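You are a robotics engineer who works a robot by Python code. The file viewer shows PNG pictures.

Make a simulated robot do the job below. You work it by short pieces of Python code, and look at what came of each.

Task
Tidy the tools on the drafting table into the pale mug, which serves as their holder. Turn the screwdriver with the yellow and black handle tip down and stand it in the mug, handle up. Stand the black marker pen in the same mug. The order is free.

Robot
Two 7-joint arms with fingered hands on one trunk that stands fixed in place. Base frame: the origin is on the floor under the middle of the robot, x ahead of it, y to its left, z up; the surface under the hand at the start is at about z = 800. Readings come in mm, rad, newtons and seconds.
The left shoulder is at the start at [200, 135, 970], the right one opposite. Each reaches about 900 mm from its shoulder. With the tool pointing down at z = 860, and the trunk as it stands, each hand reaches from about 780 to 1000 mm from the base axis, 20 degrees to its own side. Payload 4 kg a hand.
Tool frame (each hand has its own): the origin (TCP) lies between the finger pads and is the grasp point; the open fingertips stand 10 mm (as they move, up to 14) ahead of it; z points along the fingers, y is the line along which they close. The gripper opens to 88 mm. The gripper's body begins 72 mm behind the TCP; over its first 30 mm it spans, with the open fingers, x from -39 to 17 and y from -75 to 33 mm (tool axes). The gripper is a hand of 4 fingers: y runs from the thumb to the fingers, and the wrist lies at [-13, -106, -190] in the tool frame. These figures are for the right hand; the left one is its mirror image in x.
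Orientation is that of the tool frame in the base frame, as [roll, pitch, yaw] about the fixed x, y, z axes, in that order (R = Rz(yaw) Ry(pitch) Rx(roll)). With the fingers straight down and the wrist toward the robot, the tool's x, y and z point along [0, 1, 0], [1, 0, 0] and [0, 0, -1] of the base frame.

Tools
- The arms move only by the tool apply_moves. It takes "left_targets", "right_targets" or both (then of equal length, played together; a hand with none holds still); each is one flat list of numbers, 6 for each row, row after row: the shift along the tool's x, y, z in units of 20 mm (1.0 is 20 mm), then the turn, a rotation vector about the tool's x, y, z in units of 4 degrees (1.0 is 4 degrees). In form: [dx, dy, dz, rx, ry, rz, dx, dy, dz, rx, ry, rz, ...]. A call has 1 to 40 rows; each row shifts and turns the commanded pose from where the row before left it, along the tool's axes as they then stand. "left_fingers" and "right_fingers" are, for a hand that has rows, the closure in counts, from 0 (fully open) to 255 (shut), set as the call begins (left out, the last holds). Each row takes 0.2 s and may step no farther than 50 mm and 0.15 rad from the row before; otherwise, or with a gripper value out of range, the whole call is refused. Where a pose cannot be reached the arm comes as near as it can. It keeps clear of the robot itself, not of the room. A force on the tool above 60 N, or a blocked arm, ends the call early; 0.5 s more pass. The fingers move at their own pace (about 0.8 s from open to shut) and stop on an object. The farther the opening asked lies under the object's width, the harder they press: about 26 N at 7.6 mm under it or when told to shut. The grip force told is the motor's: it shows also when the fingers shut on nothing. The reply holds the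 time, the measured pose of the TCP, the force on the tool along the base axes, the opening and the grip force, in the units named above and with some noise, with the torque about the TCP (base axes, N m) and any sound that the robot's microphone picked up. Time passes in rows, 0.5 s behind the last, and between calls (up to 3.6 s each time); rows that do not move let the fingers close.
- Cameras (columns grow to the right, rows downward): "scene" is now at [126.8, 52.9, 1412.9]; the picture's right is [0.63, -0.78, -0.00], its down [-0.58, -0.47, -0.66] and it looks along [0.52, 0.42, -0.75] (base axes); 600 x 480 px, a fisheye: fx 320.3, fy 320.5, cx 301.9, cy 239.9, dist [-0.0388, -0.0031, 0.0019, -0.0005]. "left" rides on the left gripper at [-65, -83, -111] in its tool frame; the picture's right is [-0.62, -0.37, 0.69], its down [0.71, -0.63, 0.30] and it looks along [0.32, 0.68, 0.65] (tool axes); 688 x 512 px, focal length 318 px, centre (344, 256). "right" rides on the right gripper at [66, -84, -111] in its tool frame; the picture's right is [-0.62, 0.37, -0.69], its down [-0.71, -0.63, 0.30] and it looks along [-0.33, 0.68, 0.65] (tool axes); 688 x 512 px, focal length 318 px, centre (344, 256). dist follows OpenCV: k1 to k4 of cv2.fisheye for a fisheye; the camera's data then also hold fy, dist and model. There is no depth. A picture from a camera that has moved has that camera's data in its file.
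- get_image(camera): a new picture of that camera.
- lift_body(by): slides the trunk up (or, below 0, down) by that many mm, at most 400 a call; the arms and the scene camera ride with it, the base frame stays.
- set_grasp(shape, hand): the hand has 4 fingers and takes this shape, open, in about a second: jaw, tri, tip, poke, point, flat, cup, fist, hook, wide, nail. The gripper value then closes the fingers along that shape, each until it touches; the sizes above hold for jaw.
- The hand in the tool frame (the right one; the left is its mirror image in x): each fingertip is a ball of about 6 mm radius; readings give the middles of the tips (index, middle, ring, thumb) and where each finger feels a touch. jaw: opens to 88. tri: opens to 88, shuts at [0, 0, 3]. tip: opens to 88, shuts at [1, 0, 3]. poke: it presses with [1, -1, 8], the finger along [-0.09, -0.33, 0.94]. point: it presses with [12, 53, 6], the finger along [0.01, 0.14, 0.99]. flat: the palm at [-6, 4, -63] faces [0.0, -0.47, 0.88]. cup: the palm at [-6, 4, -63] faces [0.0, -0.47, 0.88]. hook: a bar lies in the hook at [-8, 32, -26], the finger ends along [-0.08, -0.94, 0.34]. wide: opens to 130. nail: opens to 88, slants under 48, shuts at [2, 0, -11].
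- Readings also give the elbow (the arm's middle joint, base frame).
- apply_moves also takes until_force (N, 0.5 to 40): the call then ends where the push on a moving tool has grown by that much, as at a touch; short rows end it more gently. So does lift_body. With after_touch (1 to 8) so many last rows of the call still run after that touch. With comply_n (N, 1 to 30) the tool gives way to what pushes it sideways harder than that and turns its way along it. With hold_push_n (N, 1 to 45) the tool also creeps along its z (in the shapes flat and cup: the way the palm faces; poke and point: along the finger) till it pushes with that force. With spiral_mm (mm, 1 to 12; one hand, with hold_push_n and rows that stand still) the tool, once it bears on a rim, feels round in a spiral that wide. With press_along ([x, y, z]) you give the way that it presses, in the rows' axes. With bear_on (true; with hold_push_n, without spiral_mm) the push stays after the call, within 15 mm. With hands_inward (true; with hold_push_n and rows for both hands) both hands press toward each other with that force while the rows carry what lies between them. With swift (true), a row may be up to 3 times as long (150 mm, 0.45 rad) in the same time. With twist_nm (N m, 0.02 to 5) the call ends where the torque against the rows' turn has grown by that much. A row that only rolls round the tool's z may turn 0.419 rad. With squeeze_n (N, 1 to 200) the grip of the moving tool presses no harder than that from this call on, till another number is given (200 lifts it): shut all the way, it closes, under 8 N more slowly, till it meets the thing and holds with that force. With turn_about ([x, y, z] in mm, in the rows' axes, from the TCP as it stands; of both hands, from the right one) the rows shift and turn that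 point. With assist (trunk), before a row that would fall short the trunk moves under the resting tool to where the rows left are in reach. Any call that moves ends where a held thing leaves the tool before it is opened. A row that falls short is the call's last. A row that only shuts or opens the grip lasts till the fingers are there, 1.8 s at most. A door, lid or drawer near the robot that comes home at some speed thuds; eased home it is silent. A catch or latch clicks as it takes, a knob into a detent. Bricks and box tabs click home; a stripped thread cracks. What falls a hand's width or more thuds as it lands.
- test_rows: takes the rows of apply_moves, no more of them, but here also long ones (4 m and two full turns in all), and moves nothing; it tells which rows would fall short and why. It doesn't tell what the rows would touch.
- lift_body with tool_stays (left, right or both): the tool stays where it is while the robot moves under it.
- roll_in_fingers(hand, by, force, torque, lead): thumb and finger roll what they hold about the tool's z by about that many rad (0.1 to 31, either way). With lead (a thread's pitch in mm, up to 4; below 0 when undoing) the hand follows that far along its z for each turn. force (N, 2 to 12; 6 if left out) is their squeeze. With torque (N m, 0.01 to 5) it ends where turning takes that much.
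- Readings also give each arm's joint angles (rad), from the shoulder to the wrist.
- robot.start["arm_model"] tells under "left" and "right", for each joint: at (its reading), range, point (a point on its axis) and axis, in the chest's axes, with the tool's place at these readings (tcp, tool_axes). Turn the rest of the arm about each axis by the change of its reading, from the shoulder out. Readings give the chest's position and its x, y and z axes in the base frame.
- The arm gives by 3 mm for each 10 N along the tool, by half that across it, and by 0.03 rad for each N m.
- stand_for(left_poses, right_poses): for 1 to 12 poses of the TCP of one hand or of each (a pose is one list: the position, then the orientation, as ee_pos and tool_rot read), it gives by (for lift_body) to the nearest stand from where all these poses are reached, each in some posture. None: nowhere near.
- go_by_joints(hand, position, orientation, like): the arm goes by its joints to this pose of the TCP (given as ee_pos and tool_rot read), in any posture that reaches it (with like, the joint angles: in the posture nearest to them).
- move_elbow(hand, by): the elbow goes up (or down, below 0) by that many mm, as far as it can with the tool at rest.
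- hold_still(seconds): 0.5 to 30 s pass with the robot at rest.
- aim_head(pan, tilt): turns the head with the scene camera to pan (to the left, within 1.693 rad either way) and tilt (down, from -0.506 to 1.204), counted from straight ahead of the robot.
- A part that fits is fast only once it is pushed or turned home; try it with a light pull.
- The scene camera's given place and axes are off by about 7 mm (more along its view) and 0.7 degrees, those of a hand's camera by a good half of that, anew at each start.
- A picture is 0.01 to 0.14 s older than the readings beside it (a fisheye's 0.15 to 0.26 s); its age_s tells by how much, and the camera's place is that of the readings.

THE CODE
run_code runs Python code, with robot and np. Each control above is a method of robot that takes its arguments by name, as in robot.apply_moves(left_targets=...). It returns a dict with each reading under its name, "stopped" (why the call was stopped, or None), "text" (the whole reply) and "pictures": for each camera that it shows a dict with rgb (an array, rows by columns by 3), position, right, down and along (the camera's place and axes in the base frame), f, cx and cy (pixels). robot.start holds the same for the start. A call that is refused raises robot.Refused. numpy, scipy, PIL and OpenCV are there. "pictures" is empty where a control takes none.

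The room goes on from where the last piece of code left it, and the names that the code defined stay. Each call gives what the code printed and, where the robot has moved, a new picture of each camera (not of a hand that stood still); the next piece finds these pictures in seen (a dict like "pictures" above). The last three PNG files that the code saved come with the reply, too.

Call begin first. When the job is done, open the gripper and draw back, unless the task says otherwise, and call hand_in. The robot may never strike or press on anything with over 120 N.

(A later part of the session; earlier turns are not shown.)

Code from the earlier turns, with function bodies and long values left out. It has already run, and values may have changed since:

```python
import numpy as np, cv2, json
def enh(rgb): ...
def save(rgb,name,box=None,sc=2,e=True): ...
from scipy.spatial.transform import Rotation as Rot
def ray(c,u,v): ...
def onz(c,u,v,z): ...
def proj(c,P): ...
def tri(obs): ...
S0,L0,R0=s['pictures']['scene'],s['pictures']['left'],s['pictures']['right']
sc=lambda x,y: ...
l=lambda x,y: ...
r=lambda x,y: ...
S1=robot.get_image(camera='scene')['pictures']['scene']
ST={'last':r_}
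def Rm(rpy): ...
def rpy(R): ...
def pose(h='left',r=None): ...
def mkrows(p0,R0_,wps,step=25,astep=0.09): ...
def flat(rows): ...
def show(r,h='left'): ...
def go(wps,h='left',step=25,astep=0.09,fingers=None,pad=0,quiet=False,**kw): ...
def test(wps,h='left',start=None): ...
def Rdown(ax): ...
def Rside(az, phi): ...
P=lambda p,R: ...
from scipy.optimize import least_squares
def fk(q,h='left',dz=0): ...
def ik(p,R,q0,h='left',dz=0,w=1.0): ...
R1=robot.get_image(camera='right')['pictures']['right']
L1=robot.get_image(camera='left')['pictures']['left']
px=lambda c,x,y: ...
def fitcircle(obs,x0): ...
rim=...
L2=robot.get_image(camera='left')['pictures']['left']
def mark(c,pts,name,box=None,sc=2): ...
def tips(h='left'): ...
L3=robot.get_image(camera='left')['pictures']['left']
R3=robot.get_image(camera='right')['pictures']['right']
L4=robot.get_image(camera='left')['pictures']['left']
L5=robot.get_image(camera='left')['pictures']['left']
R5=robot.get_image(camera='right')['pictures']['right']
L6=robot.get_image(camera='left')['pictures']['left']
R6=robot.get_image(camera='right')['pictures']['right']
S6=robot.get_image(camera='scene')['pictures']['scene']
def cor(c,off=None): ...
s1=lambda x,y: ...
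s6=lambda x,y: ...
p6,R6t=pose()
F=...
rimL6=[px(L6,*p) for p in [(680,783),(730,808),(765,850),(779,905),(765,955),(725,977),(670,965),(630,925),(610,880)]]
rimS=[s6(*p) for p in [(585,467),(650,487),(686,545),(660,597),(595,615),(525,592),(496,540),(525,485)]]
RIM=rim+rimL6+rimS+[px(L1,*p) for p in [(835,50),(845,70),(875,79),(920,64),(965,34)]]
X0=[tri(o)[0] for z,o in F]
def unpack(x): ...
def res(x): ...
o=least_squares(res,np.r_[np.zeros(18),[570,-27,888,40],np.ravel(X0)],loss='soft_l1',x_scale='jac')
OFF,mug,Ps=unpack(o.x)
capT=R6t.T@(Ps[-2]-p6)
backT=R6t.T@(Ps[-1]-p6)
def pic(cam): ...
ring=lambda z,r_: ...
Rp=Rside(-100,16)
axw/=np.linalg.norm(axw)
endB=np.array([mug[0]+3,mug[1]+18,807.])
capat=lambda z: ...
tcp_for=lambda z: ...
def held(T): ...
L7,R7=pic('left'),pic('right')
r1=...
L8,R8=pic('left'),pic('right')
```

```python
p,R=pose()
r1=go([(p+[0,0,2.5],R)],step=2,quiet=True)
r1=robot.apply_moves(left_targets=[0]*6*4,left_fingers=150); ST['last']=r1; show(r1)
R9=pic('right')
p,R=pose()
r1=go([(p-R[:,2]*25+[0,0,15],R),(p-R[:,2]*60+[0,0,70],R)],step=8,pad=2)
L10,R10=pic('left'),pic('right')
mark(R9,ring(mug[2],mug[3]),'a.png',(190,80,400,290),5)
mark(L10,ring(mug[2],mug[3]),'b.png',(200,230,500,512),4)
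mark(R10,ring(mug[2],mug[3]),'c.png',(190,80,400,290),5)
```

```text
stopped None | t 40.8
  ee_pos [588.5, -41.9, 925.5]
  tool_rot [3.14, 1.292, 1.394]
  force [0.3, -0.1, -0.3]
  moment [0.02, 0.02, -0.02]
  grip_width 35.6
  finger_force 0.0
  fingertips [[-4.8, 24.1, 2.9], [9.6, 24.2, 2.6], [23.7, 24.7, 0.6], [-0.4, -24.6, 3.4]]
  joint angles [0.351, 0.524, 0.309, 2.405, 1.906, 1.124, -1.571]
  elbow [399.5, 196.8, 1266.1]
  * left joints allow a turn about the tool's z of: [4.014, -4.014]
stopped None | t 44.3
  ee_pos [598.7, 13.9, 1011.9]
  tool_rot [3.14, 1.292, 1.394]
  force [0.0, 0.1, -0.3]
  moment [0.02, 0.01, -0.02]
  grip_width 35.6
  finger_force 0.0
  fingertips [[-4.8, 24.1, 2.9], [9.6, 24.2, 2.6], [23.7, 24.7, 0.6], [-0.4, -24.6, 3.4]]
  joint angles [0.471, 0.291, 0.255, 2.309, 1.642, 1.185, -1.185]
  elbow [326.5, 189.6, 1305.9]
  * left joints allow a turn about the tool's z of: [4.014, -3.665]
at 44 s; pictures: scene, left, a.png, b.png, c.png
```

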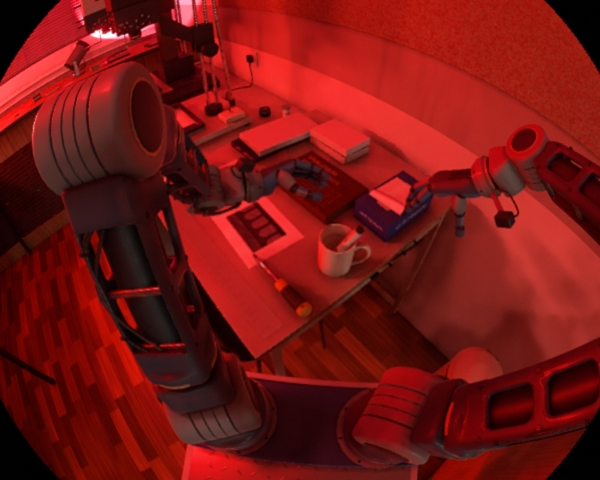

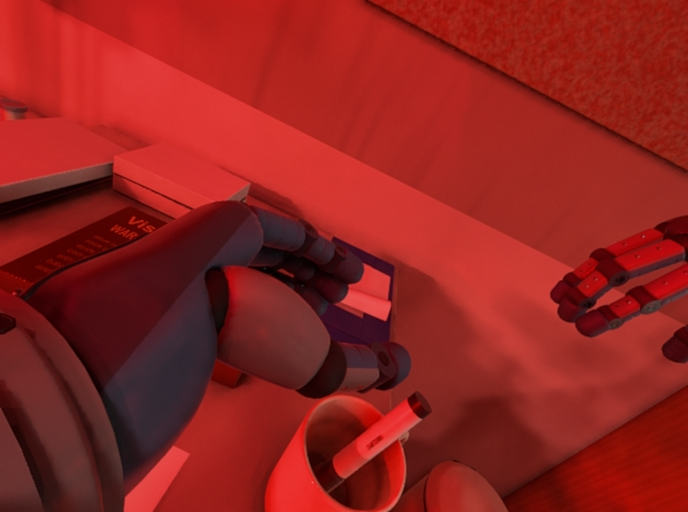

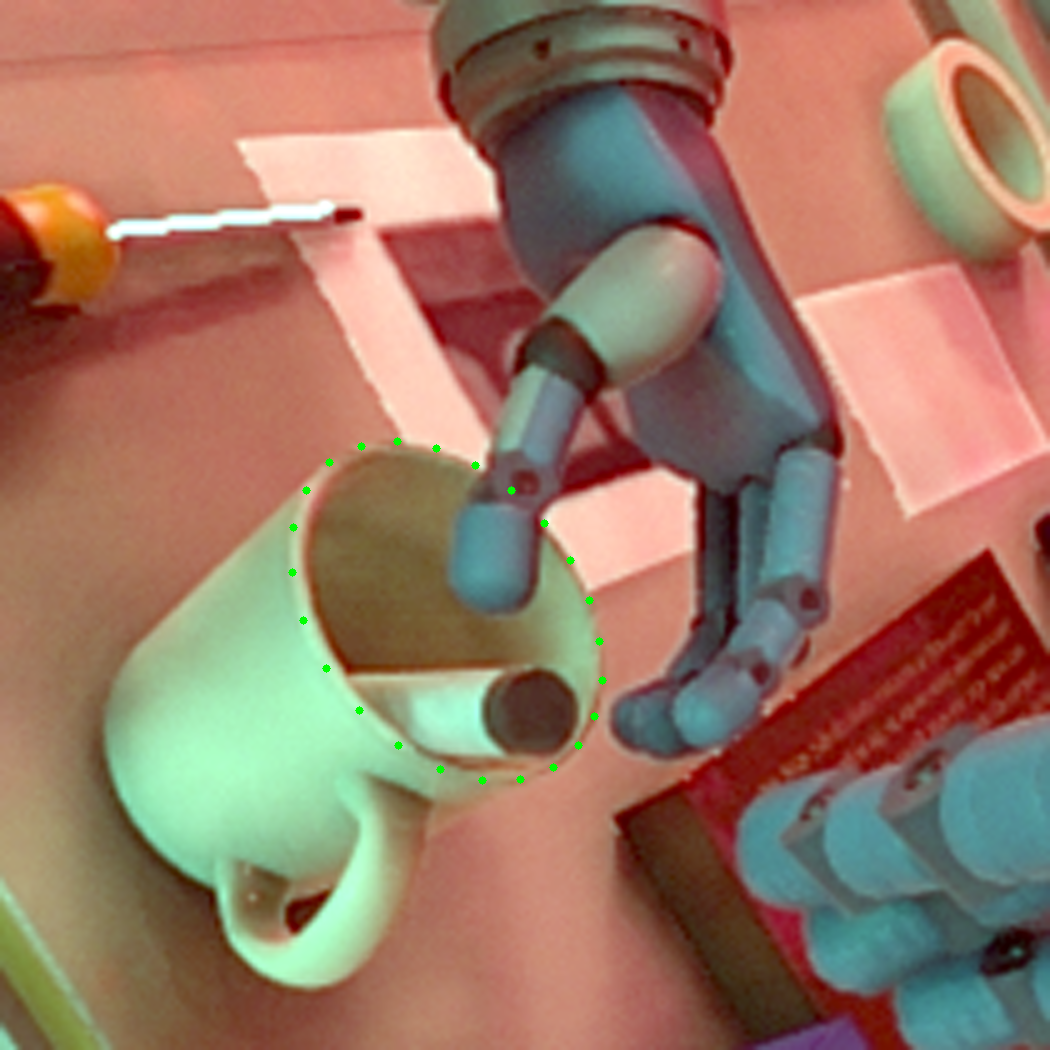

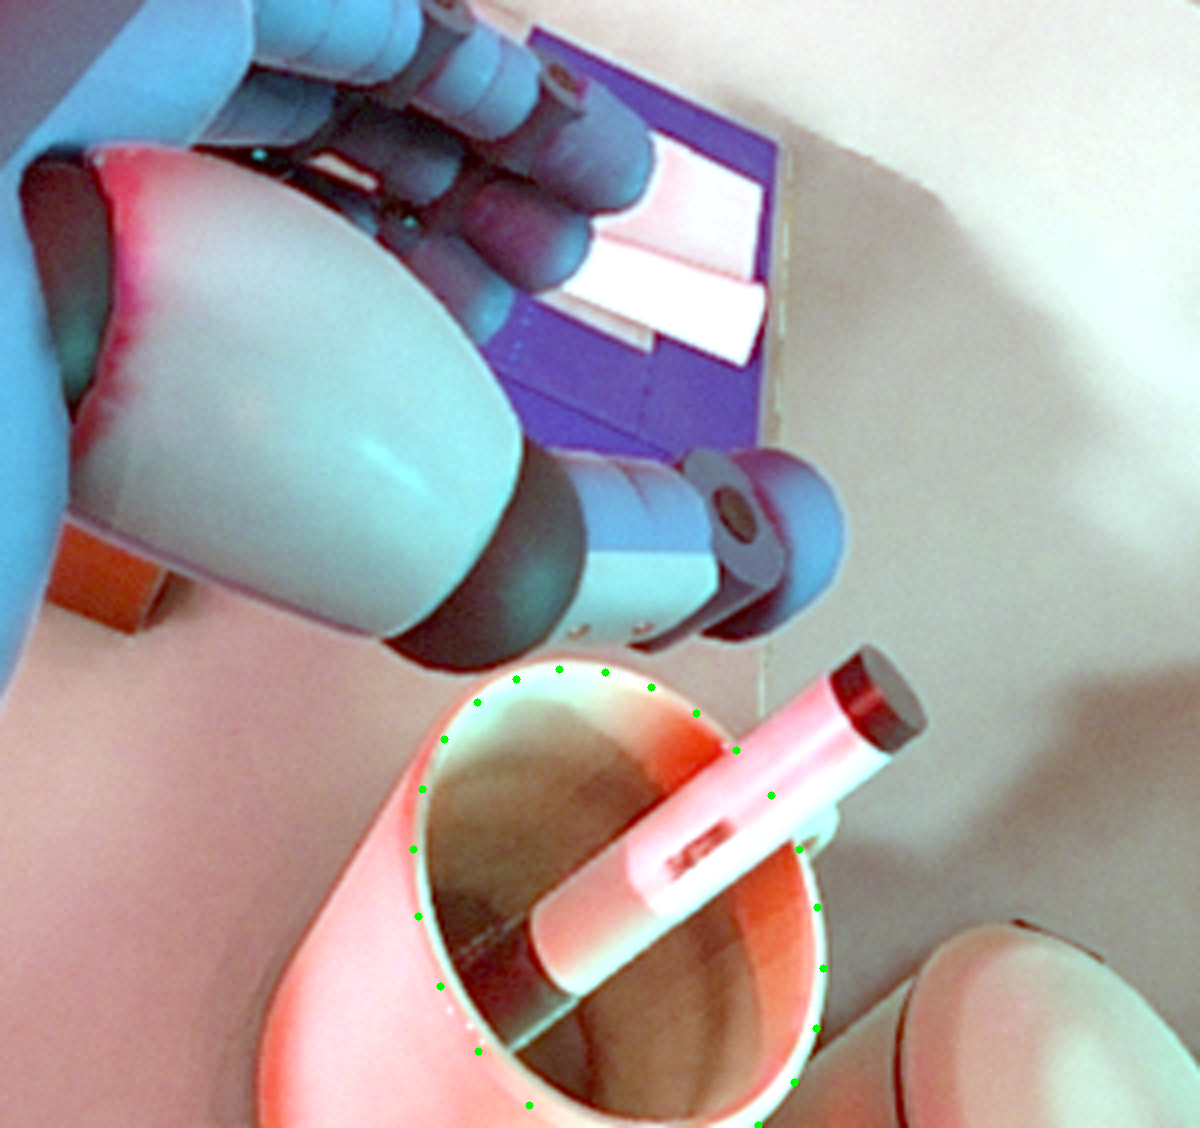

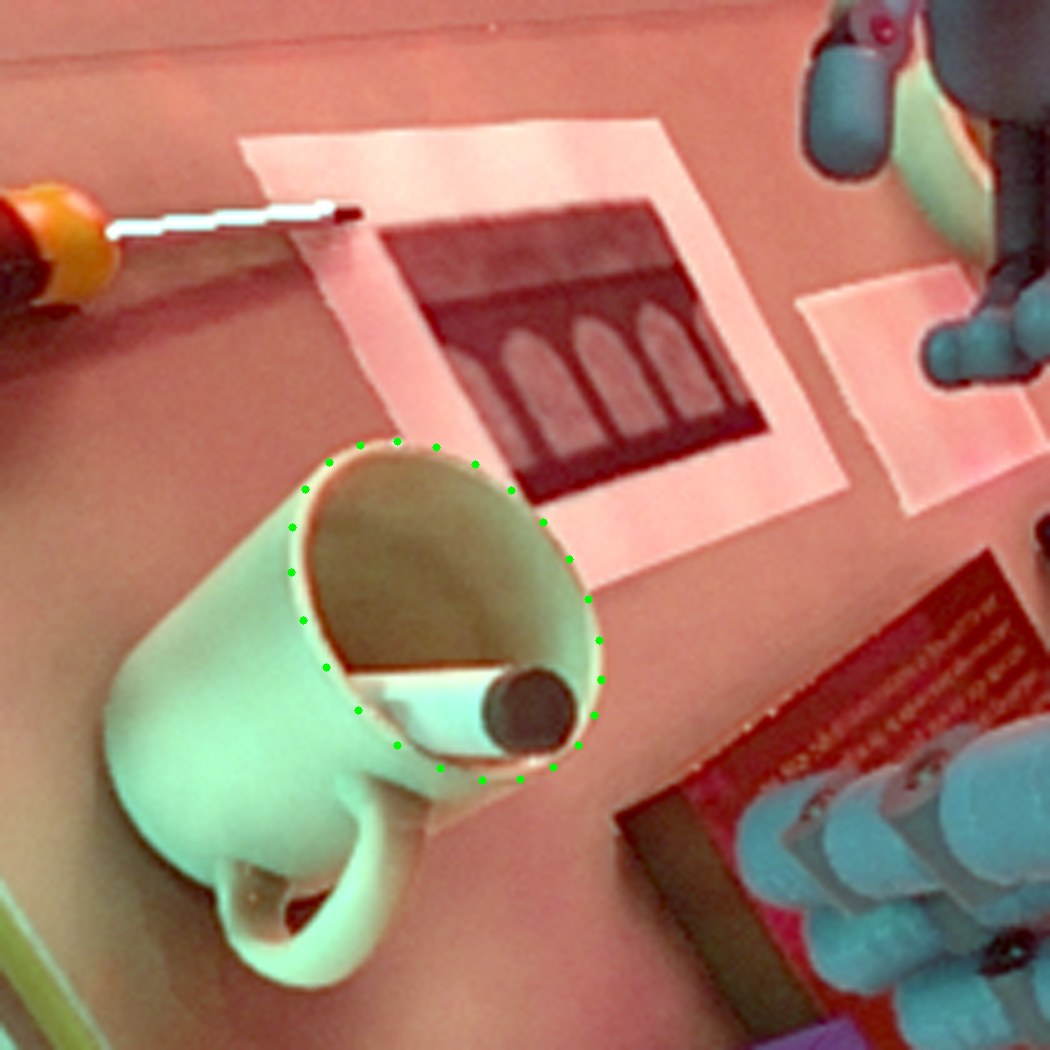

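```python
mTop,e=tri([(L10,200+893/4-.4,230+688/4-.4),(R10,190+530/5-.4,80+710/5-.4)]);print(mTop,e)
o_,d_=ray(L10,200+556/4-.4,230+955/4-.4)
for t in np.arange(240,310,10):
    q=o_+d_*t; print(t,q.round(1),np.linalg.norm(q-mTop).round(1),(mTop+(q-mTop)/np.linalg.norm(q-mTop)*135).round(1))
wp=[([580,100,1030],Rside(-100,30)),([540,110,990],Rdown(44))]
test(wp)
r1=go(wp,step=20,astep=0.08,fingers=60)
r1=robot.lift_body(by=-100,tool_stays='both');ST['last']=r1;show(r1);show(r1,'right');print(r1['chest position'])
S11=pic('scene');save(S11['rgb'],'a.png',(100,200,450,480),3)
```

```text
[567.6 -74.4 931.5] [1.6, 1.6]
240 [564.6  -7.3 902.1] 73.3 [562.1  49.2 877.4]
250 [565.9 -12.5 893.7] 72.5 [564.5  40.7 861.1]
260 [567.2 -17.8 885.3] 73.1 [566.9  30.2 846.1]
270 [568.5 -23.  876.8] 75.0 [569.2  18.1 833.1]
280 [569.8 -28.2 868.4] 78.2 [571.3   5.3 822.6]
290 [571.  -33.5 860. ] 82.5 [573.2  -7.4 814.4]
300 [572.3 -38.7 851.6] 87.7 [574.9 -19.5 808.4]
7 every row is in reach
left fingertips at the last pose, as now bent (base frame): [[552.0, 90.0, 987.0], [562.0, 100.0, 987.0], [573.0, 109.0, 990.0], [522.0, 129.0, 987.0]]
stopped None | t 49.0
  ee_pos [539.2, 111.6, 991.6]
  tool_rot [-3.137, -0.006, 0.765]
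  force [-0.5, -0.5, -0.2]
  moment [-0.02, 0.02, -0.02]
  grip_width 68.3
  finger_force 0.1
  fingertips [[-4.6, 38.8, 2.7], [8.7, 38.5, 4.3], [23.7, 40.8, 0.9], [0.3, -40.6, 3.1]]
  joint angles [0.452, -0.115, 0.218, 2.285, 0.841, 0.798, -1.593]
  elbow [195.7, 122.1, 1328.9]
  * left joints allow a turn about the tool's z of: [3.142, -1.571]
stopped None | t 51.0
  ee_pos [538.8, 111.6, 991.8]
  tool_rot [-3.137, -0.006, 0.765]
  force [-0.5, -1.0, -0.3]
  moment [-0.01, 0.01, 0.01]
  grip_width 68.3
  finger_force 0.1
  fingertips [[-4.6, 38.8, 2.7], [8.7, 38.5, 4.3], [23.7, 40.8, 0.9], [0.3, -40.6, 3.1]]
  joint angles [0.497, -0.213, 0.232, 2.051, 0.7, 1.063, -1.347]
  elbow [166.4, 105.4, 1232.3]
stopped None | t 51.0
  ee_pos [520.2, -189.1, 1030.4]
  tool_rot [-3.14, 0.002, 2.614]
  force [0.4, 1.3, 0.3]
  moment [0.01, -0.02, 0.01]
  grip_width 87.5
  finger_force 0.1
  fingertips [[5.6, 49.2, 2.6], [-8.7, 50.0, 2.7], [-22.3, 50.4, -0.2], [-0.2, -50.0, 1.1]]
  joint angles [-1.045, -0.466, -1.096, 1.848, 0.169, 1.211, -1.148]
  elbow [154.6, -279.0, 1204.3]
[199.7, -0.3, 873.0]
at 51 s; pictures: scene, left, a.png
```

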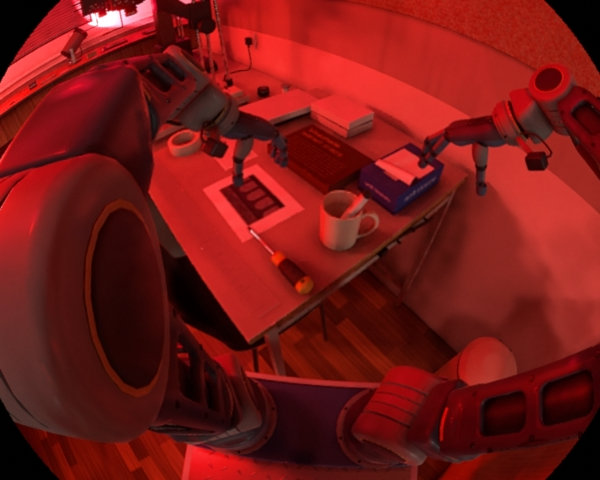

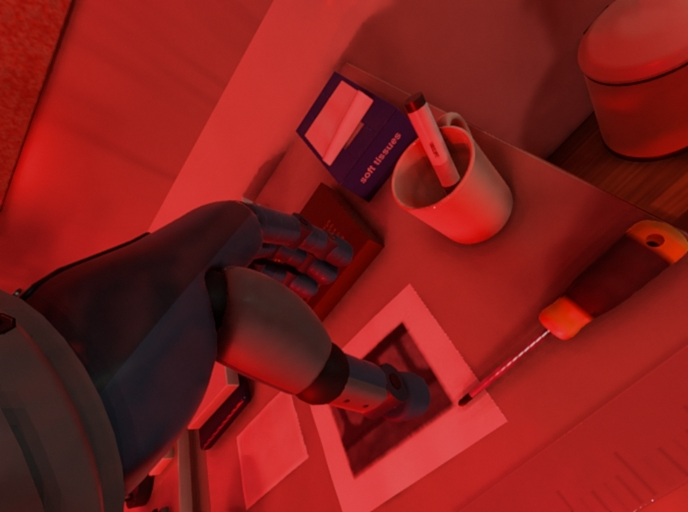

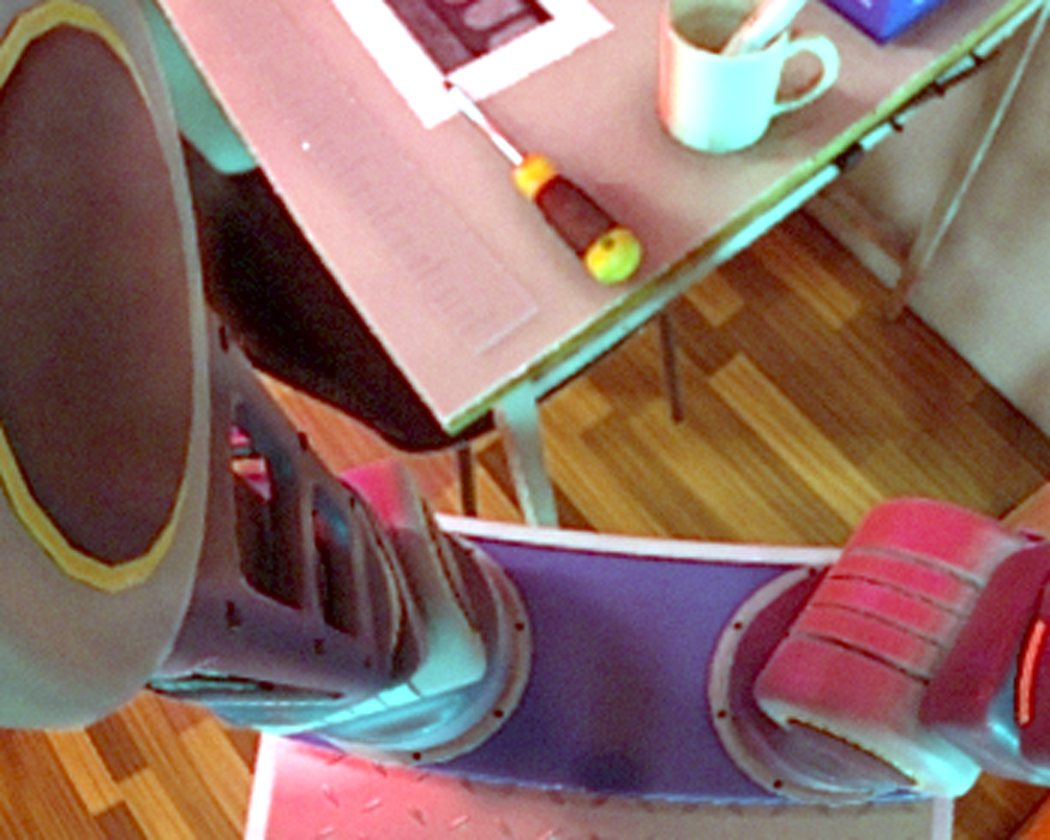

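```python
for z in (840,873,930): print('shoulder',z,onz(S11,231.7,355,z).round())
print('chair',onz(S11,240,350,470).round(),'leg',onz(S11,280,372,400).round())
L11=pic('left');R11=pic('right')
sTip=np.array([574.6,160.7,805.6]);sNeck=np.array([502.1,89.8,812.8]);sa=(sTip-sNeck)/np.linalg.norm(sTip-sNeck);print(sa,np.degrees(np.arctan2(sa[1],sa[0])))
pts=[sTip-sa*t for t in (0,100,120,140,160,180,200,220)]
mark(L11,pts,'b.png',(440,190,688,430),4)
mark(R11,pts,'c.png',(100,80,290,190),6)
```

```text
shoulder 840 [284. 126. 840.]
shoulder 873 [274. 117. 873.]
shoulder 930 [257. 102. 930.]
chair [411. 203. 470.] leg [380.  91. 400.]
[ 0.71315654  0.69741791 -0.07082382] 44.36074307316702
at 51 s; pictures: b.png, c.png
```

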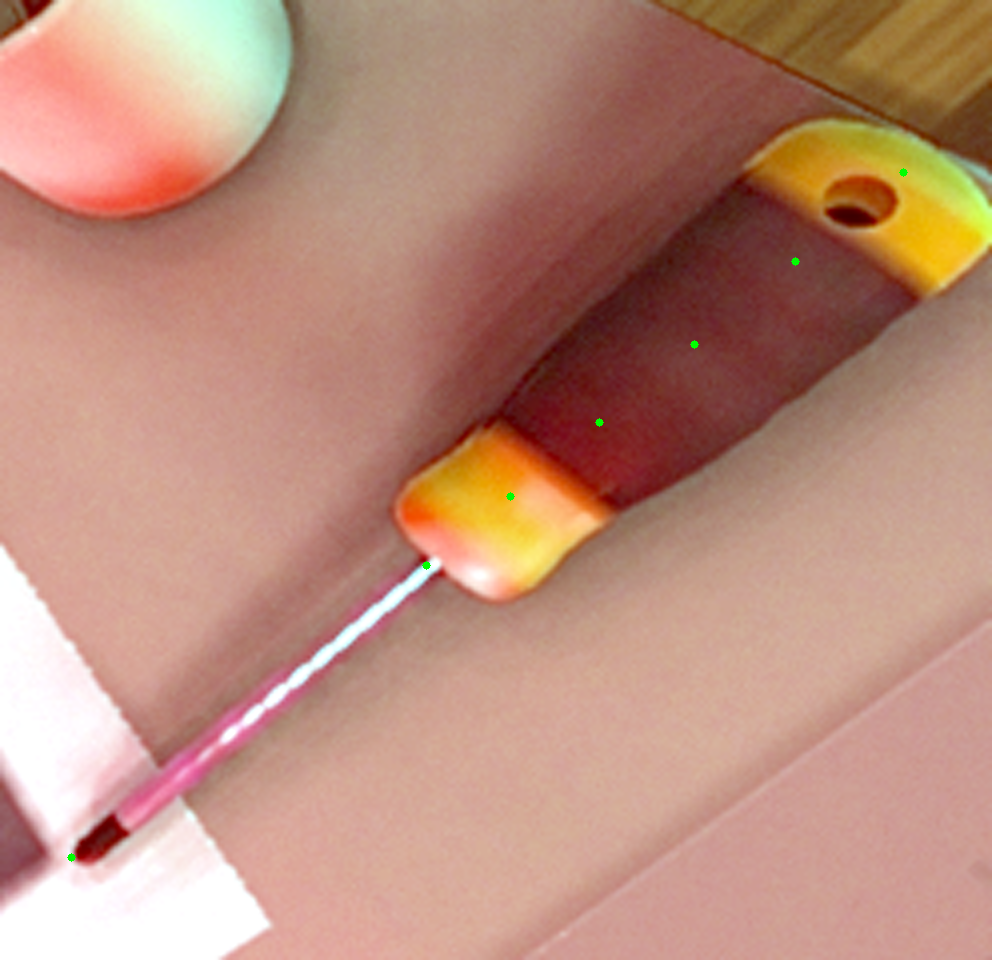

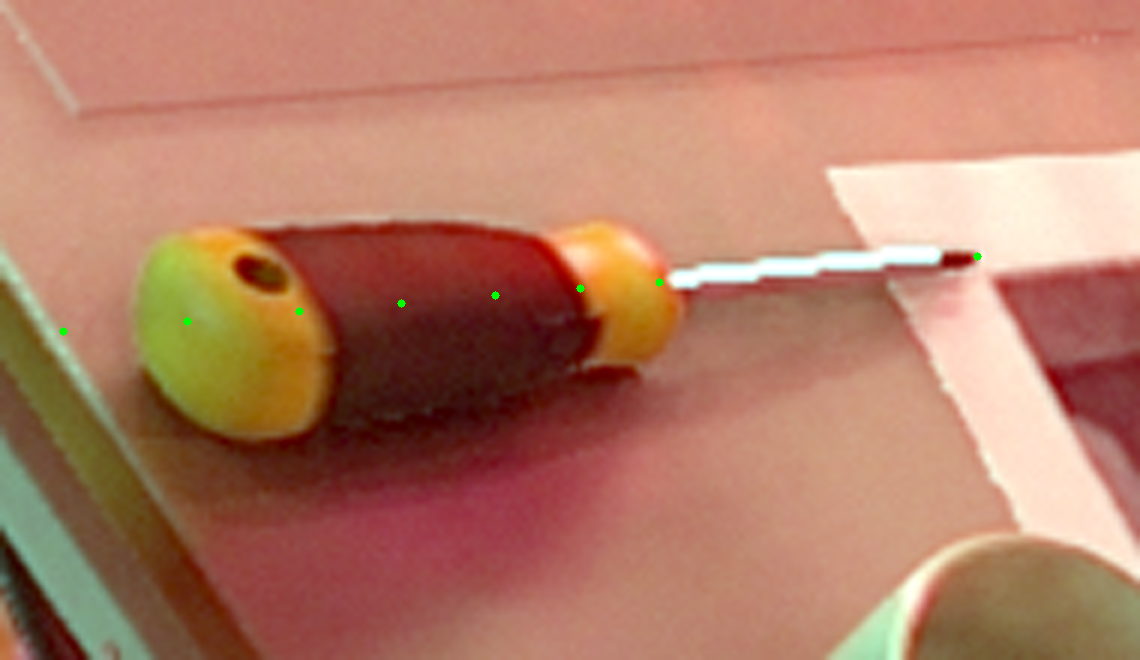

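```python
r1=robot.lift_body(by=-100,tool_stays='both');ST['last']=r1;show(r1);print(r1['chest position'])
gs=sTip-165*sa; print(gs)
Rg=Rdown(44.3)
test([([gs[0],gs[1],880],Rg),([gs[0],gs[1],815],Rg),([gs[0],gs[1],880],Rg),([520,110,1000],Rg),([560,60,1090],Rside(-100,10))])
```

```text
stopped None | t 53.2
  ee_pos [538.8, 111.6, 991.8]
  tool_rot [-3.137, -0.004, 0.766]
  force [-0.3, 0.3, 0.2]
  moment [0.02, 0.01, 0.01]
  grip_width 68.3
  finger_force 0.1
  fingertips [[-4.6, 38.8, 2.7], [8.7, 38.5, 4.3], [23.7, 40.8, 0.9], [0.3, -40.6, 3.1]]
  joint angles [0.522, -0.213, 0.237, 1.737, 0.627, 1.325, -1.155]
  elbow [169.1, 109.1, 1132.3]
[200.4, 0.9, 771.0]
[456.92917146  45.62604492 817.28593056]
17 every row is in reach
left fingertips at the last pose, as now bent (base frame): [[598.0, 49.0, 1093.0], [598.0, 51.0, 1079.0], [600.0, 57.0, 1066.0], [520.0, 64.0, 1088.0]]
at 53 s; pictures: scene
```

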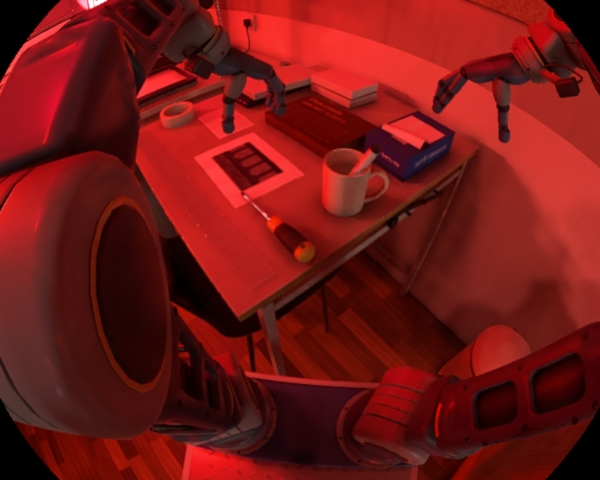

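```python
r1=go([([gs[0]+20,gs[1]+20,930],Rg),([gs[0],gs[1],870],Rg)],step=15,fingers=70,pad=2)
L12,R12=pic('left'),pic('right')
mark(L12,pts+tips(),'b.png',None,2)
mark(R12,pts+tips(),'c.png',(80,0,330,190),5)
```

```text
stopped None | t 56.1
  ee_pos [458.0, 44.5, 868.8]
  tool_rot [3.139, 0.0, 0.776]
  force [-0.4, -0.2, 0.2]
  moment [0.02, 0.0, -0.01]
  grip_width 62.7
  finger_force 0.0
  fingertips [[-5.4, 38.1, 3.6], [8.6, 37.9, 2.3], [23.0, 39.0, -0.4], [-0.3, -39.0, 1.1]]
  joint angles [0.291, -0.473, 0.204, 2.304, 0.719, 0.979, -1.203]
  elbow [75.4, 88.1, 1105.0]
  * left joints allow a turn about the tool's z of: [2.618, 0.0]
at 56 s; pictures: scene, left, b.png, c.png
```

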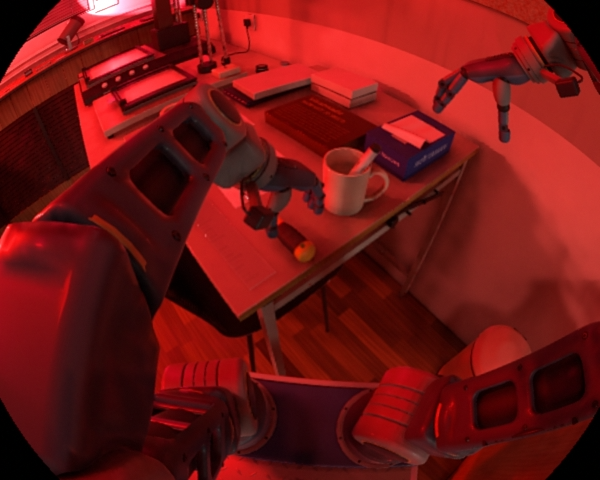

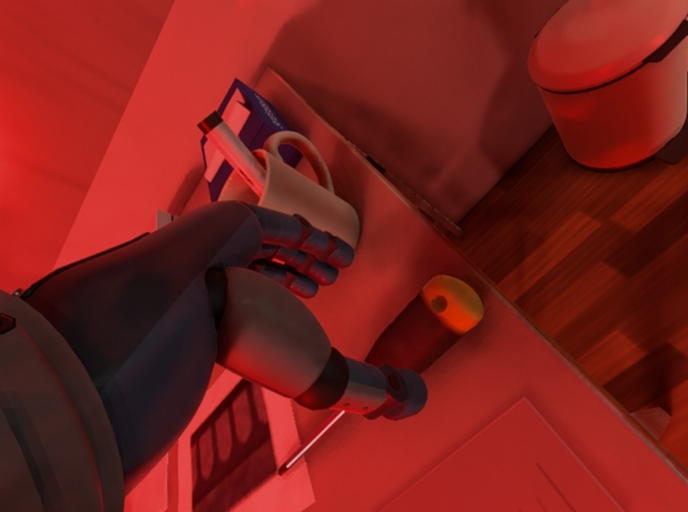

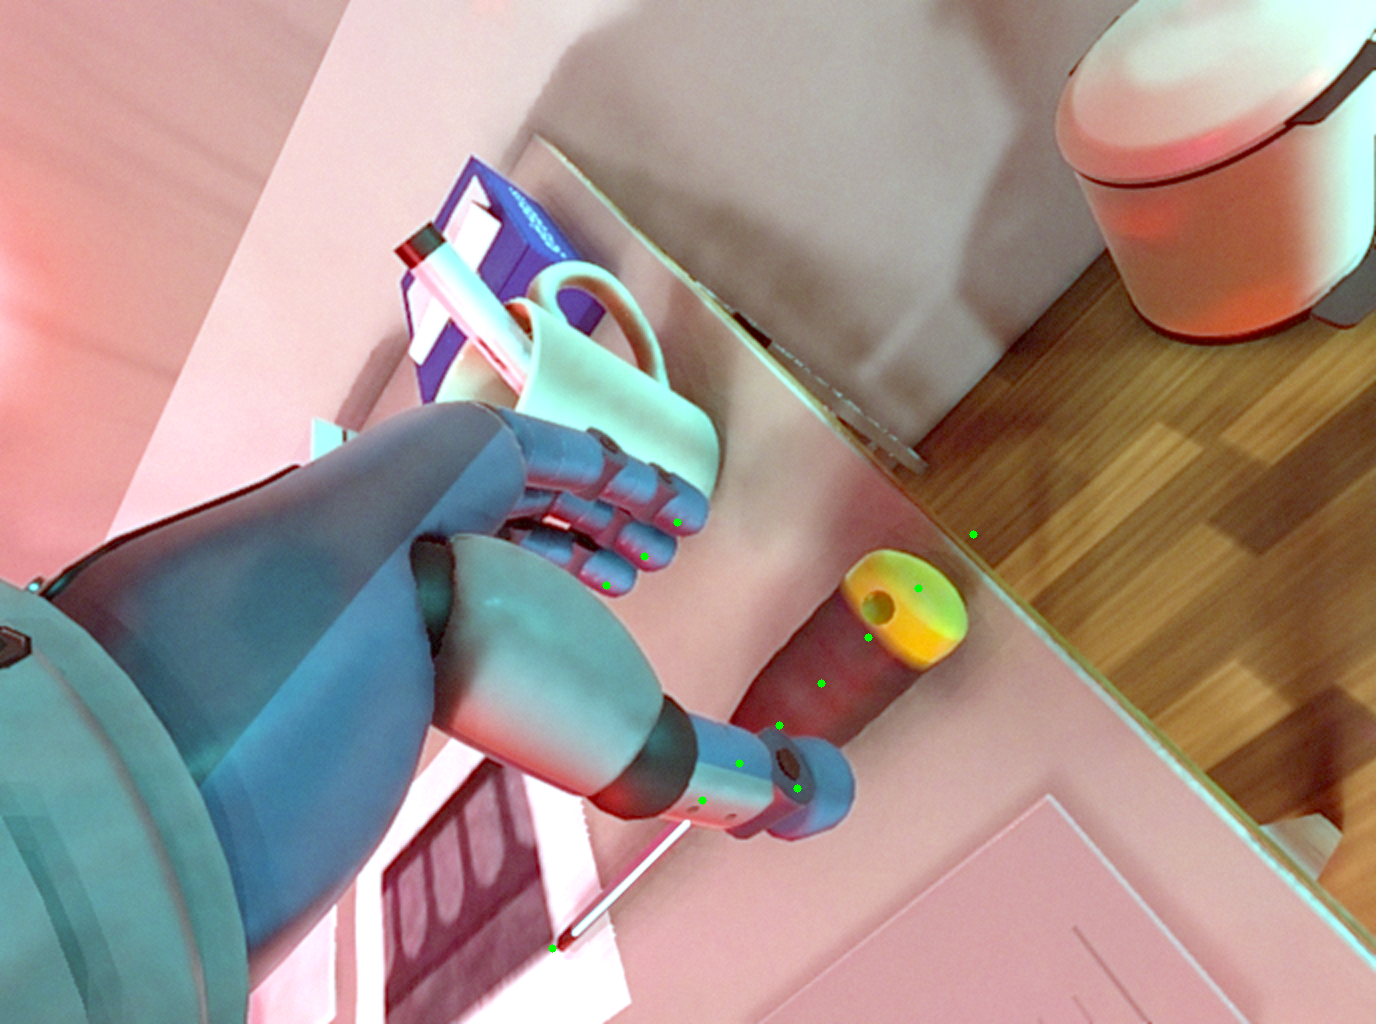

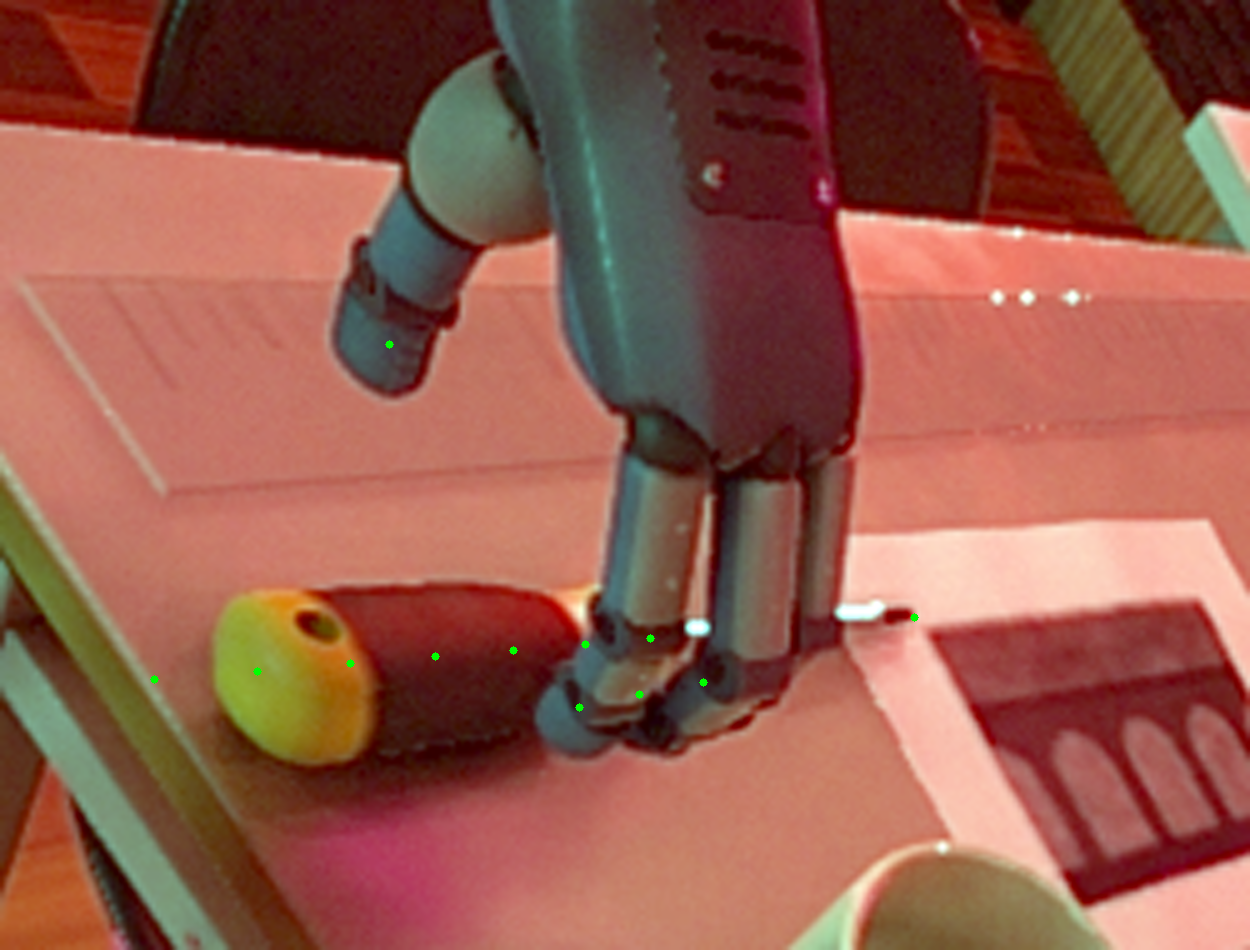

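```python
tg=np.array([gs[0],gs[1],816.])+Rg[:,1]*1.0
r1=go([(tg,Rg)],step=5,until_force=4,pad=1)
if not r1['stopped']:
    r1=robot.apply_moves(left_targets=[0]*6*7,left_fingers=255,squeeze_n=20); ST['last']=r1; show(r1)
L13,R13=pic('left'),pic('right')
mark(L13,pts+tips(),'b.png',(180,150,520,512),3)
mark(R13,pts+tips(),'c.png',(80,0,330,190),5)
```

```text
stopped None | t 59.0
  ee_pos [456.5, 45.2, 817.7]
  tool_rot [3.139, 0.002, 0.776]
  force [0.2, 0.0, 0.2]
  moment [0.01, 0.0, 0.0]
  grip_width 62.7
  finger_force 0.0
  fingertips [[-5.4, 38.1, 3.6], [8.6, 37.9, 2.3], [23.0, 39.0, -0.4], [-0.3, -39.0, 1.1]]
  joint angles [0.246, -0.429, 0.19, 2.445, 0.796, 0.82, -1.323]
  elbow [87.2, 102.1, 1112.2]
  * left joints allow a turn about the tool's z of: [2.618, -0.175]
stopped None | t 61.8
  ee_pos [456.6, 45.1, 818.0]
  tool_rot [3.139, 0.001, 0.775]
  force [1.3, -0.3, 1.2]
  moment [-0.03, 0.01, -0.04]
  grip_width 22.8
  finger_force 20.1
  fingertips [[-5.5, 18.4, 3.2], [9.4, 17.9, 2.6], [23.3, 16.9, 0.2], [-1.3, -21.3, 1.7]]
  joint angles [0.246, -0.429, 0.19, 2.443, 0.794, 0.822, -1.323]
  elbow [87.2, 102.1, 1112.2]
  * left_touch: [[-4.5, 15.6, 2.8], [8.9, 15.1, 4.1], [23.1, 13.4, 1.1], [-1.2, -16.5, 2.1]]
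  * left joints allow a turn about the tool's z of: [2.618, -0.175]
at 62 s; pictures: scene, left, b.png, c.png
```

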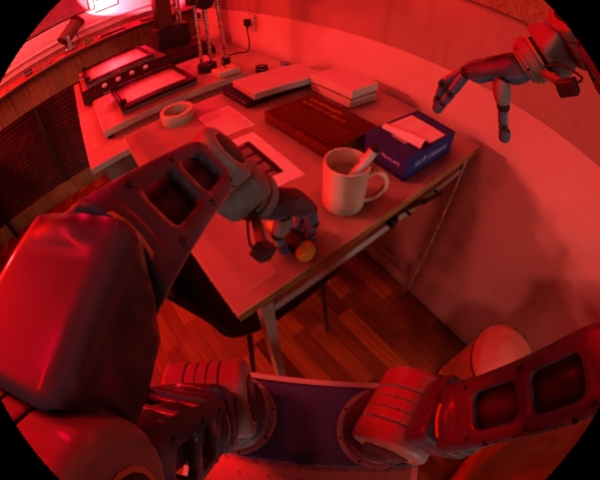

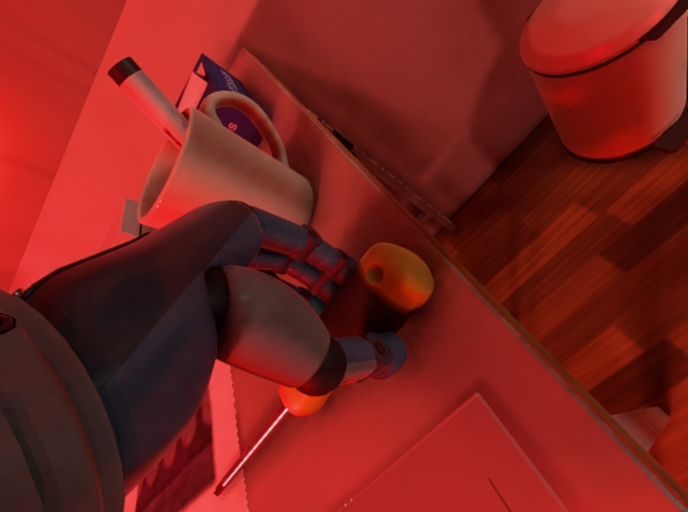

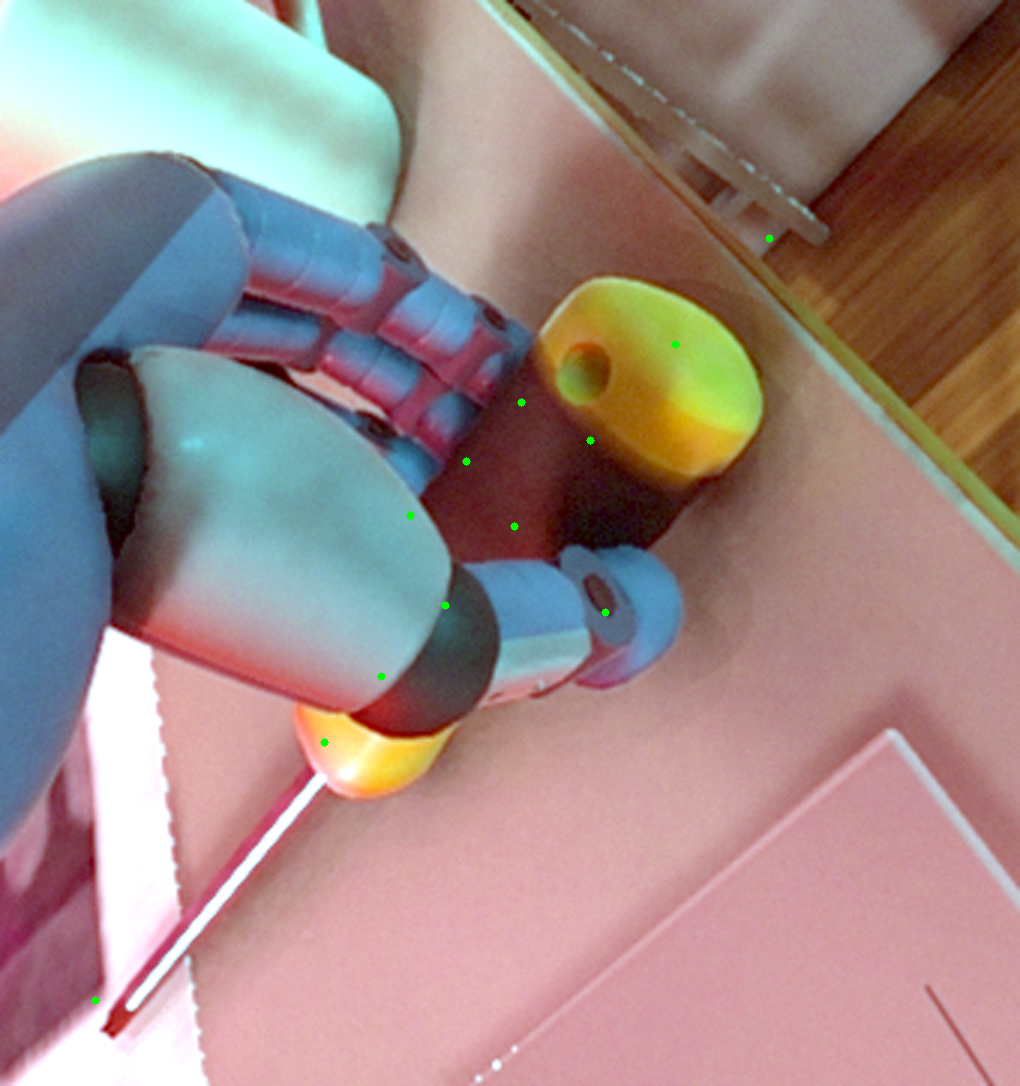

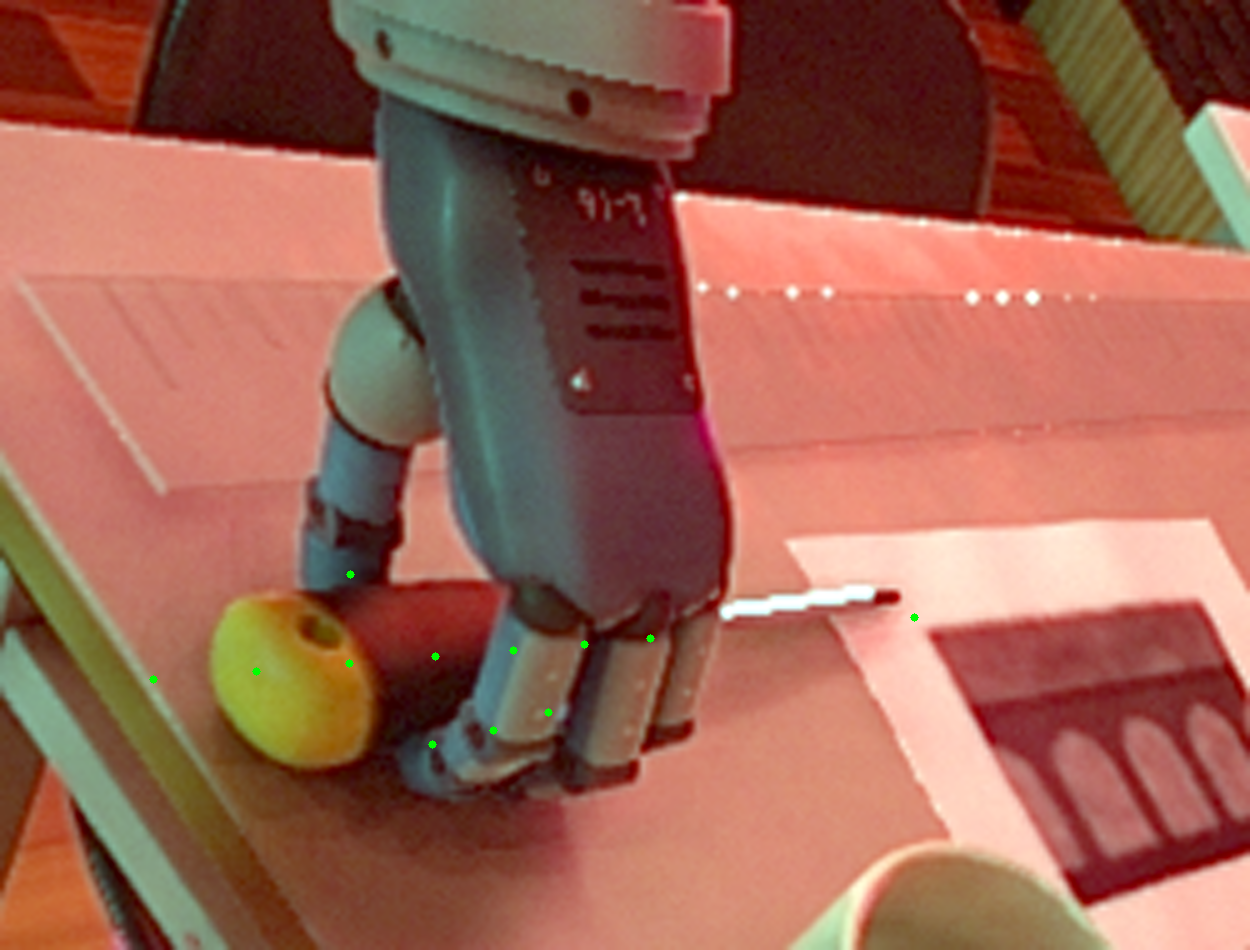

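```python
p,R=pose()
r1=go([(p+[0,0,25],R)],step=4,pad=2)
La=pic('left')
if not r1['stopped']:
    r1=go([(p+[10,10,80],R),([510,110,960],R)],step=10,pad=4); print(r1.get('left_mean force'))
L14,R14=pic('left'),pic('right')
save(La['rgb'],'a.png',(180,150,520,512),3);save(L14['rgb'],'b.png',(180,150,520,512),3)
```

```text
stopped None | t 63.7
  ee_pos [456.4, 45.7, 840.6]
  tool_rot [3.139, 0.002, 0.776]
  force [0.8, -0.7, -0.7]
  moment [-0.02, 0.02, -0.02]
  grip_width 22.6
  finger_force 19.8
  fingertips [[-5.5, 18.4, 3.2], [8.9, 16.6, 2.6], [22.9, 16.6, 0.5], [-1.3, -21.3, 1.7]]
  joint angles [0.283, -0.457, 0.202, 2.381, 0.757, 0.906, -1.269]
  elbow [79.9, 92.0, 1111.8]
  * left_touch: [[-5.0, 14.8, 2.9], [8.7, 13.5, 2.9], [23.1, 12.1, 0.1], [-0.6, -17.3, 1.8]]
  * left joints allow a turn about the tool's z of: [2.618, 0.0]
stopped None | t 67.8
  ee_pos [510.9, 108.7, 960.7]
  tool_rot [3.139, 0.002, 0.776]
  force [-0.4, 0.5, -0.7]
  moment [-0.03, 0.03, -0.01]
  grip_width 22.5
  finger_force 19.4
  fingertips [[-5.5, 18.4, 3.2], [8.9, 16.6, 2.6], [22.9, 16.6, 0.5], [-0.2, -21.3, 2.5]]
  joint angles [0.332, -0.295, 0.068, 1.899, 0.611, 1.246, -1.175]
  elbow [135.3, 108.9, 1125.8]
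  * left_touch: [[-4.7, 14.0, 3.3], [9.4, 14.1, 3.6], [22.2, 12.5, -0.5], [0.7, -17.9, 2.0]]
  * left joints allow a turn about the tool's z of: [1.396, -0.349]
[0.45, 0.32, -0.88]
at 68 s; pictures: scene, left, a.png, b.png
```

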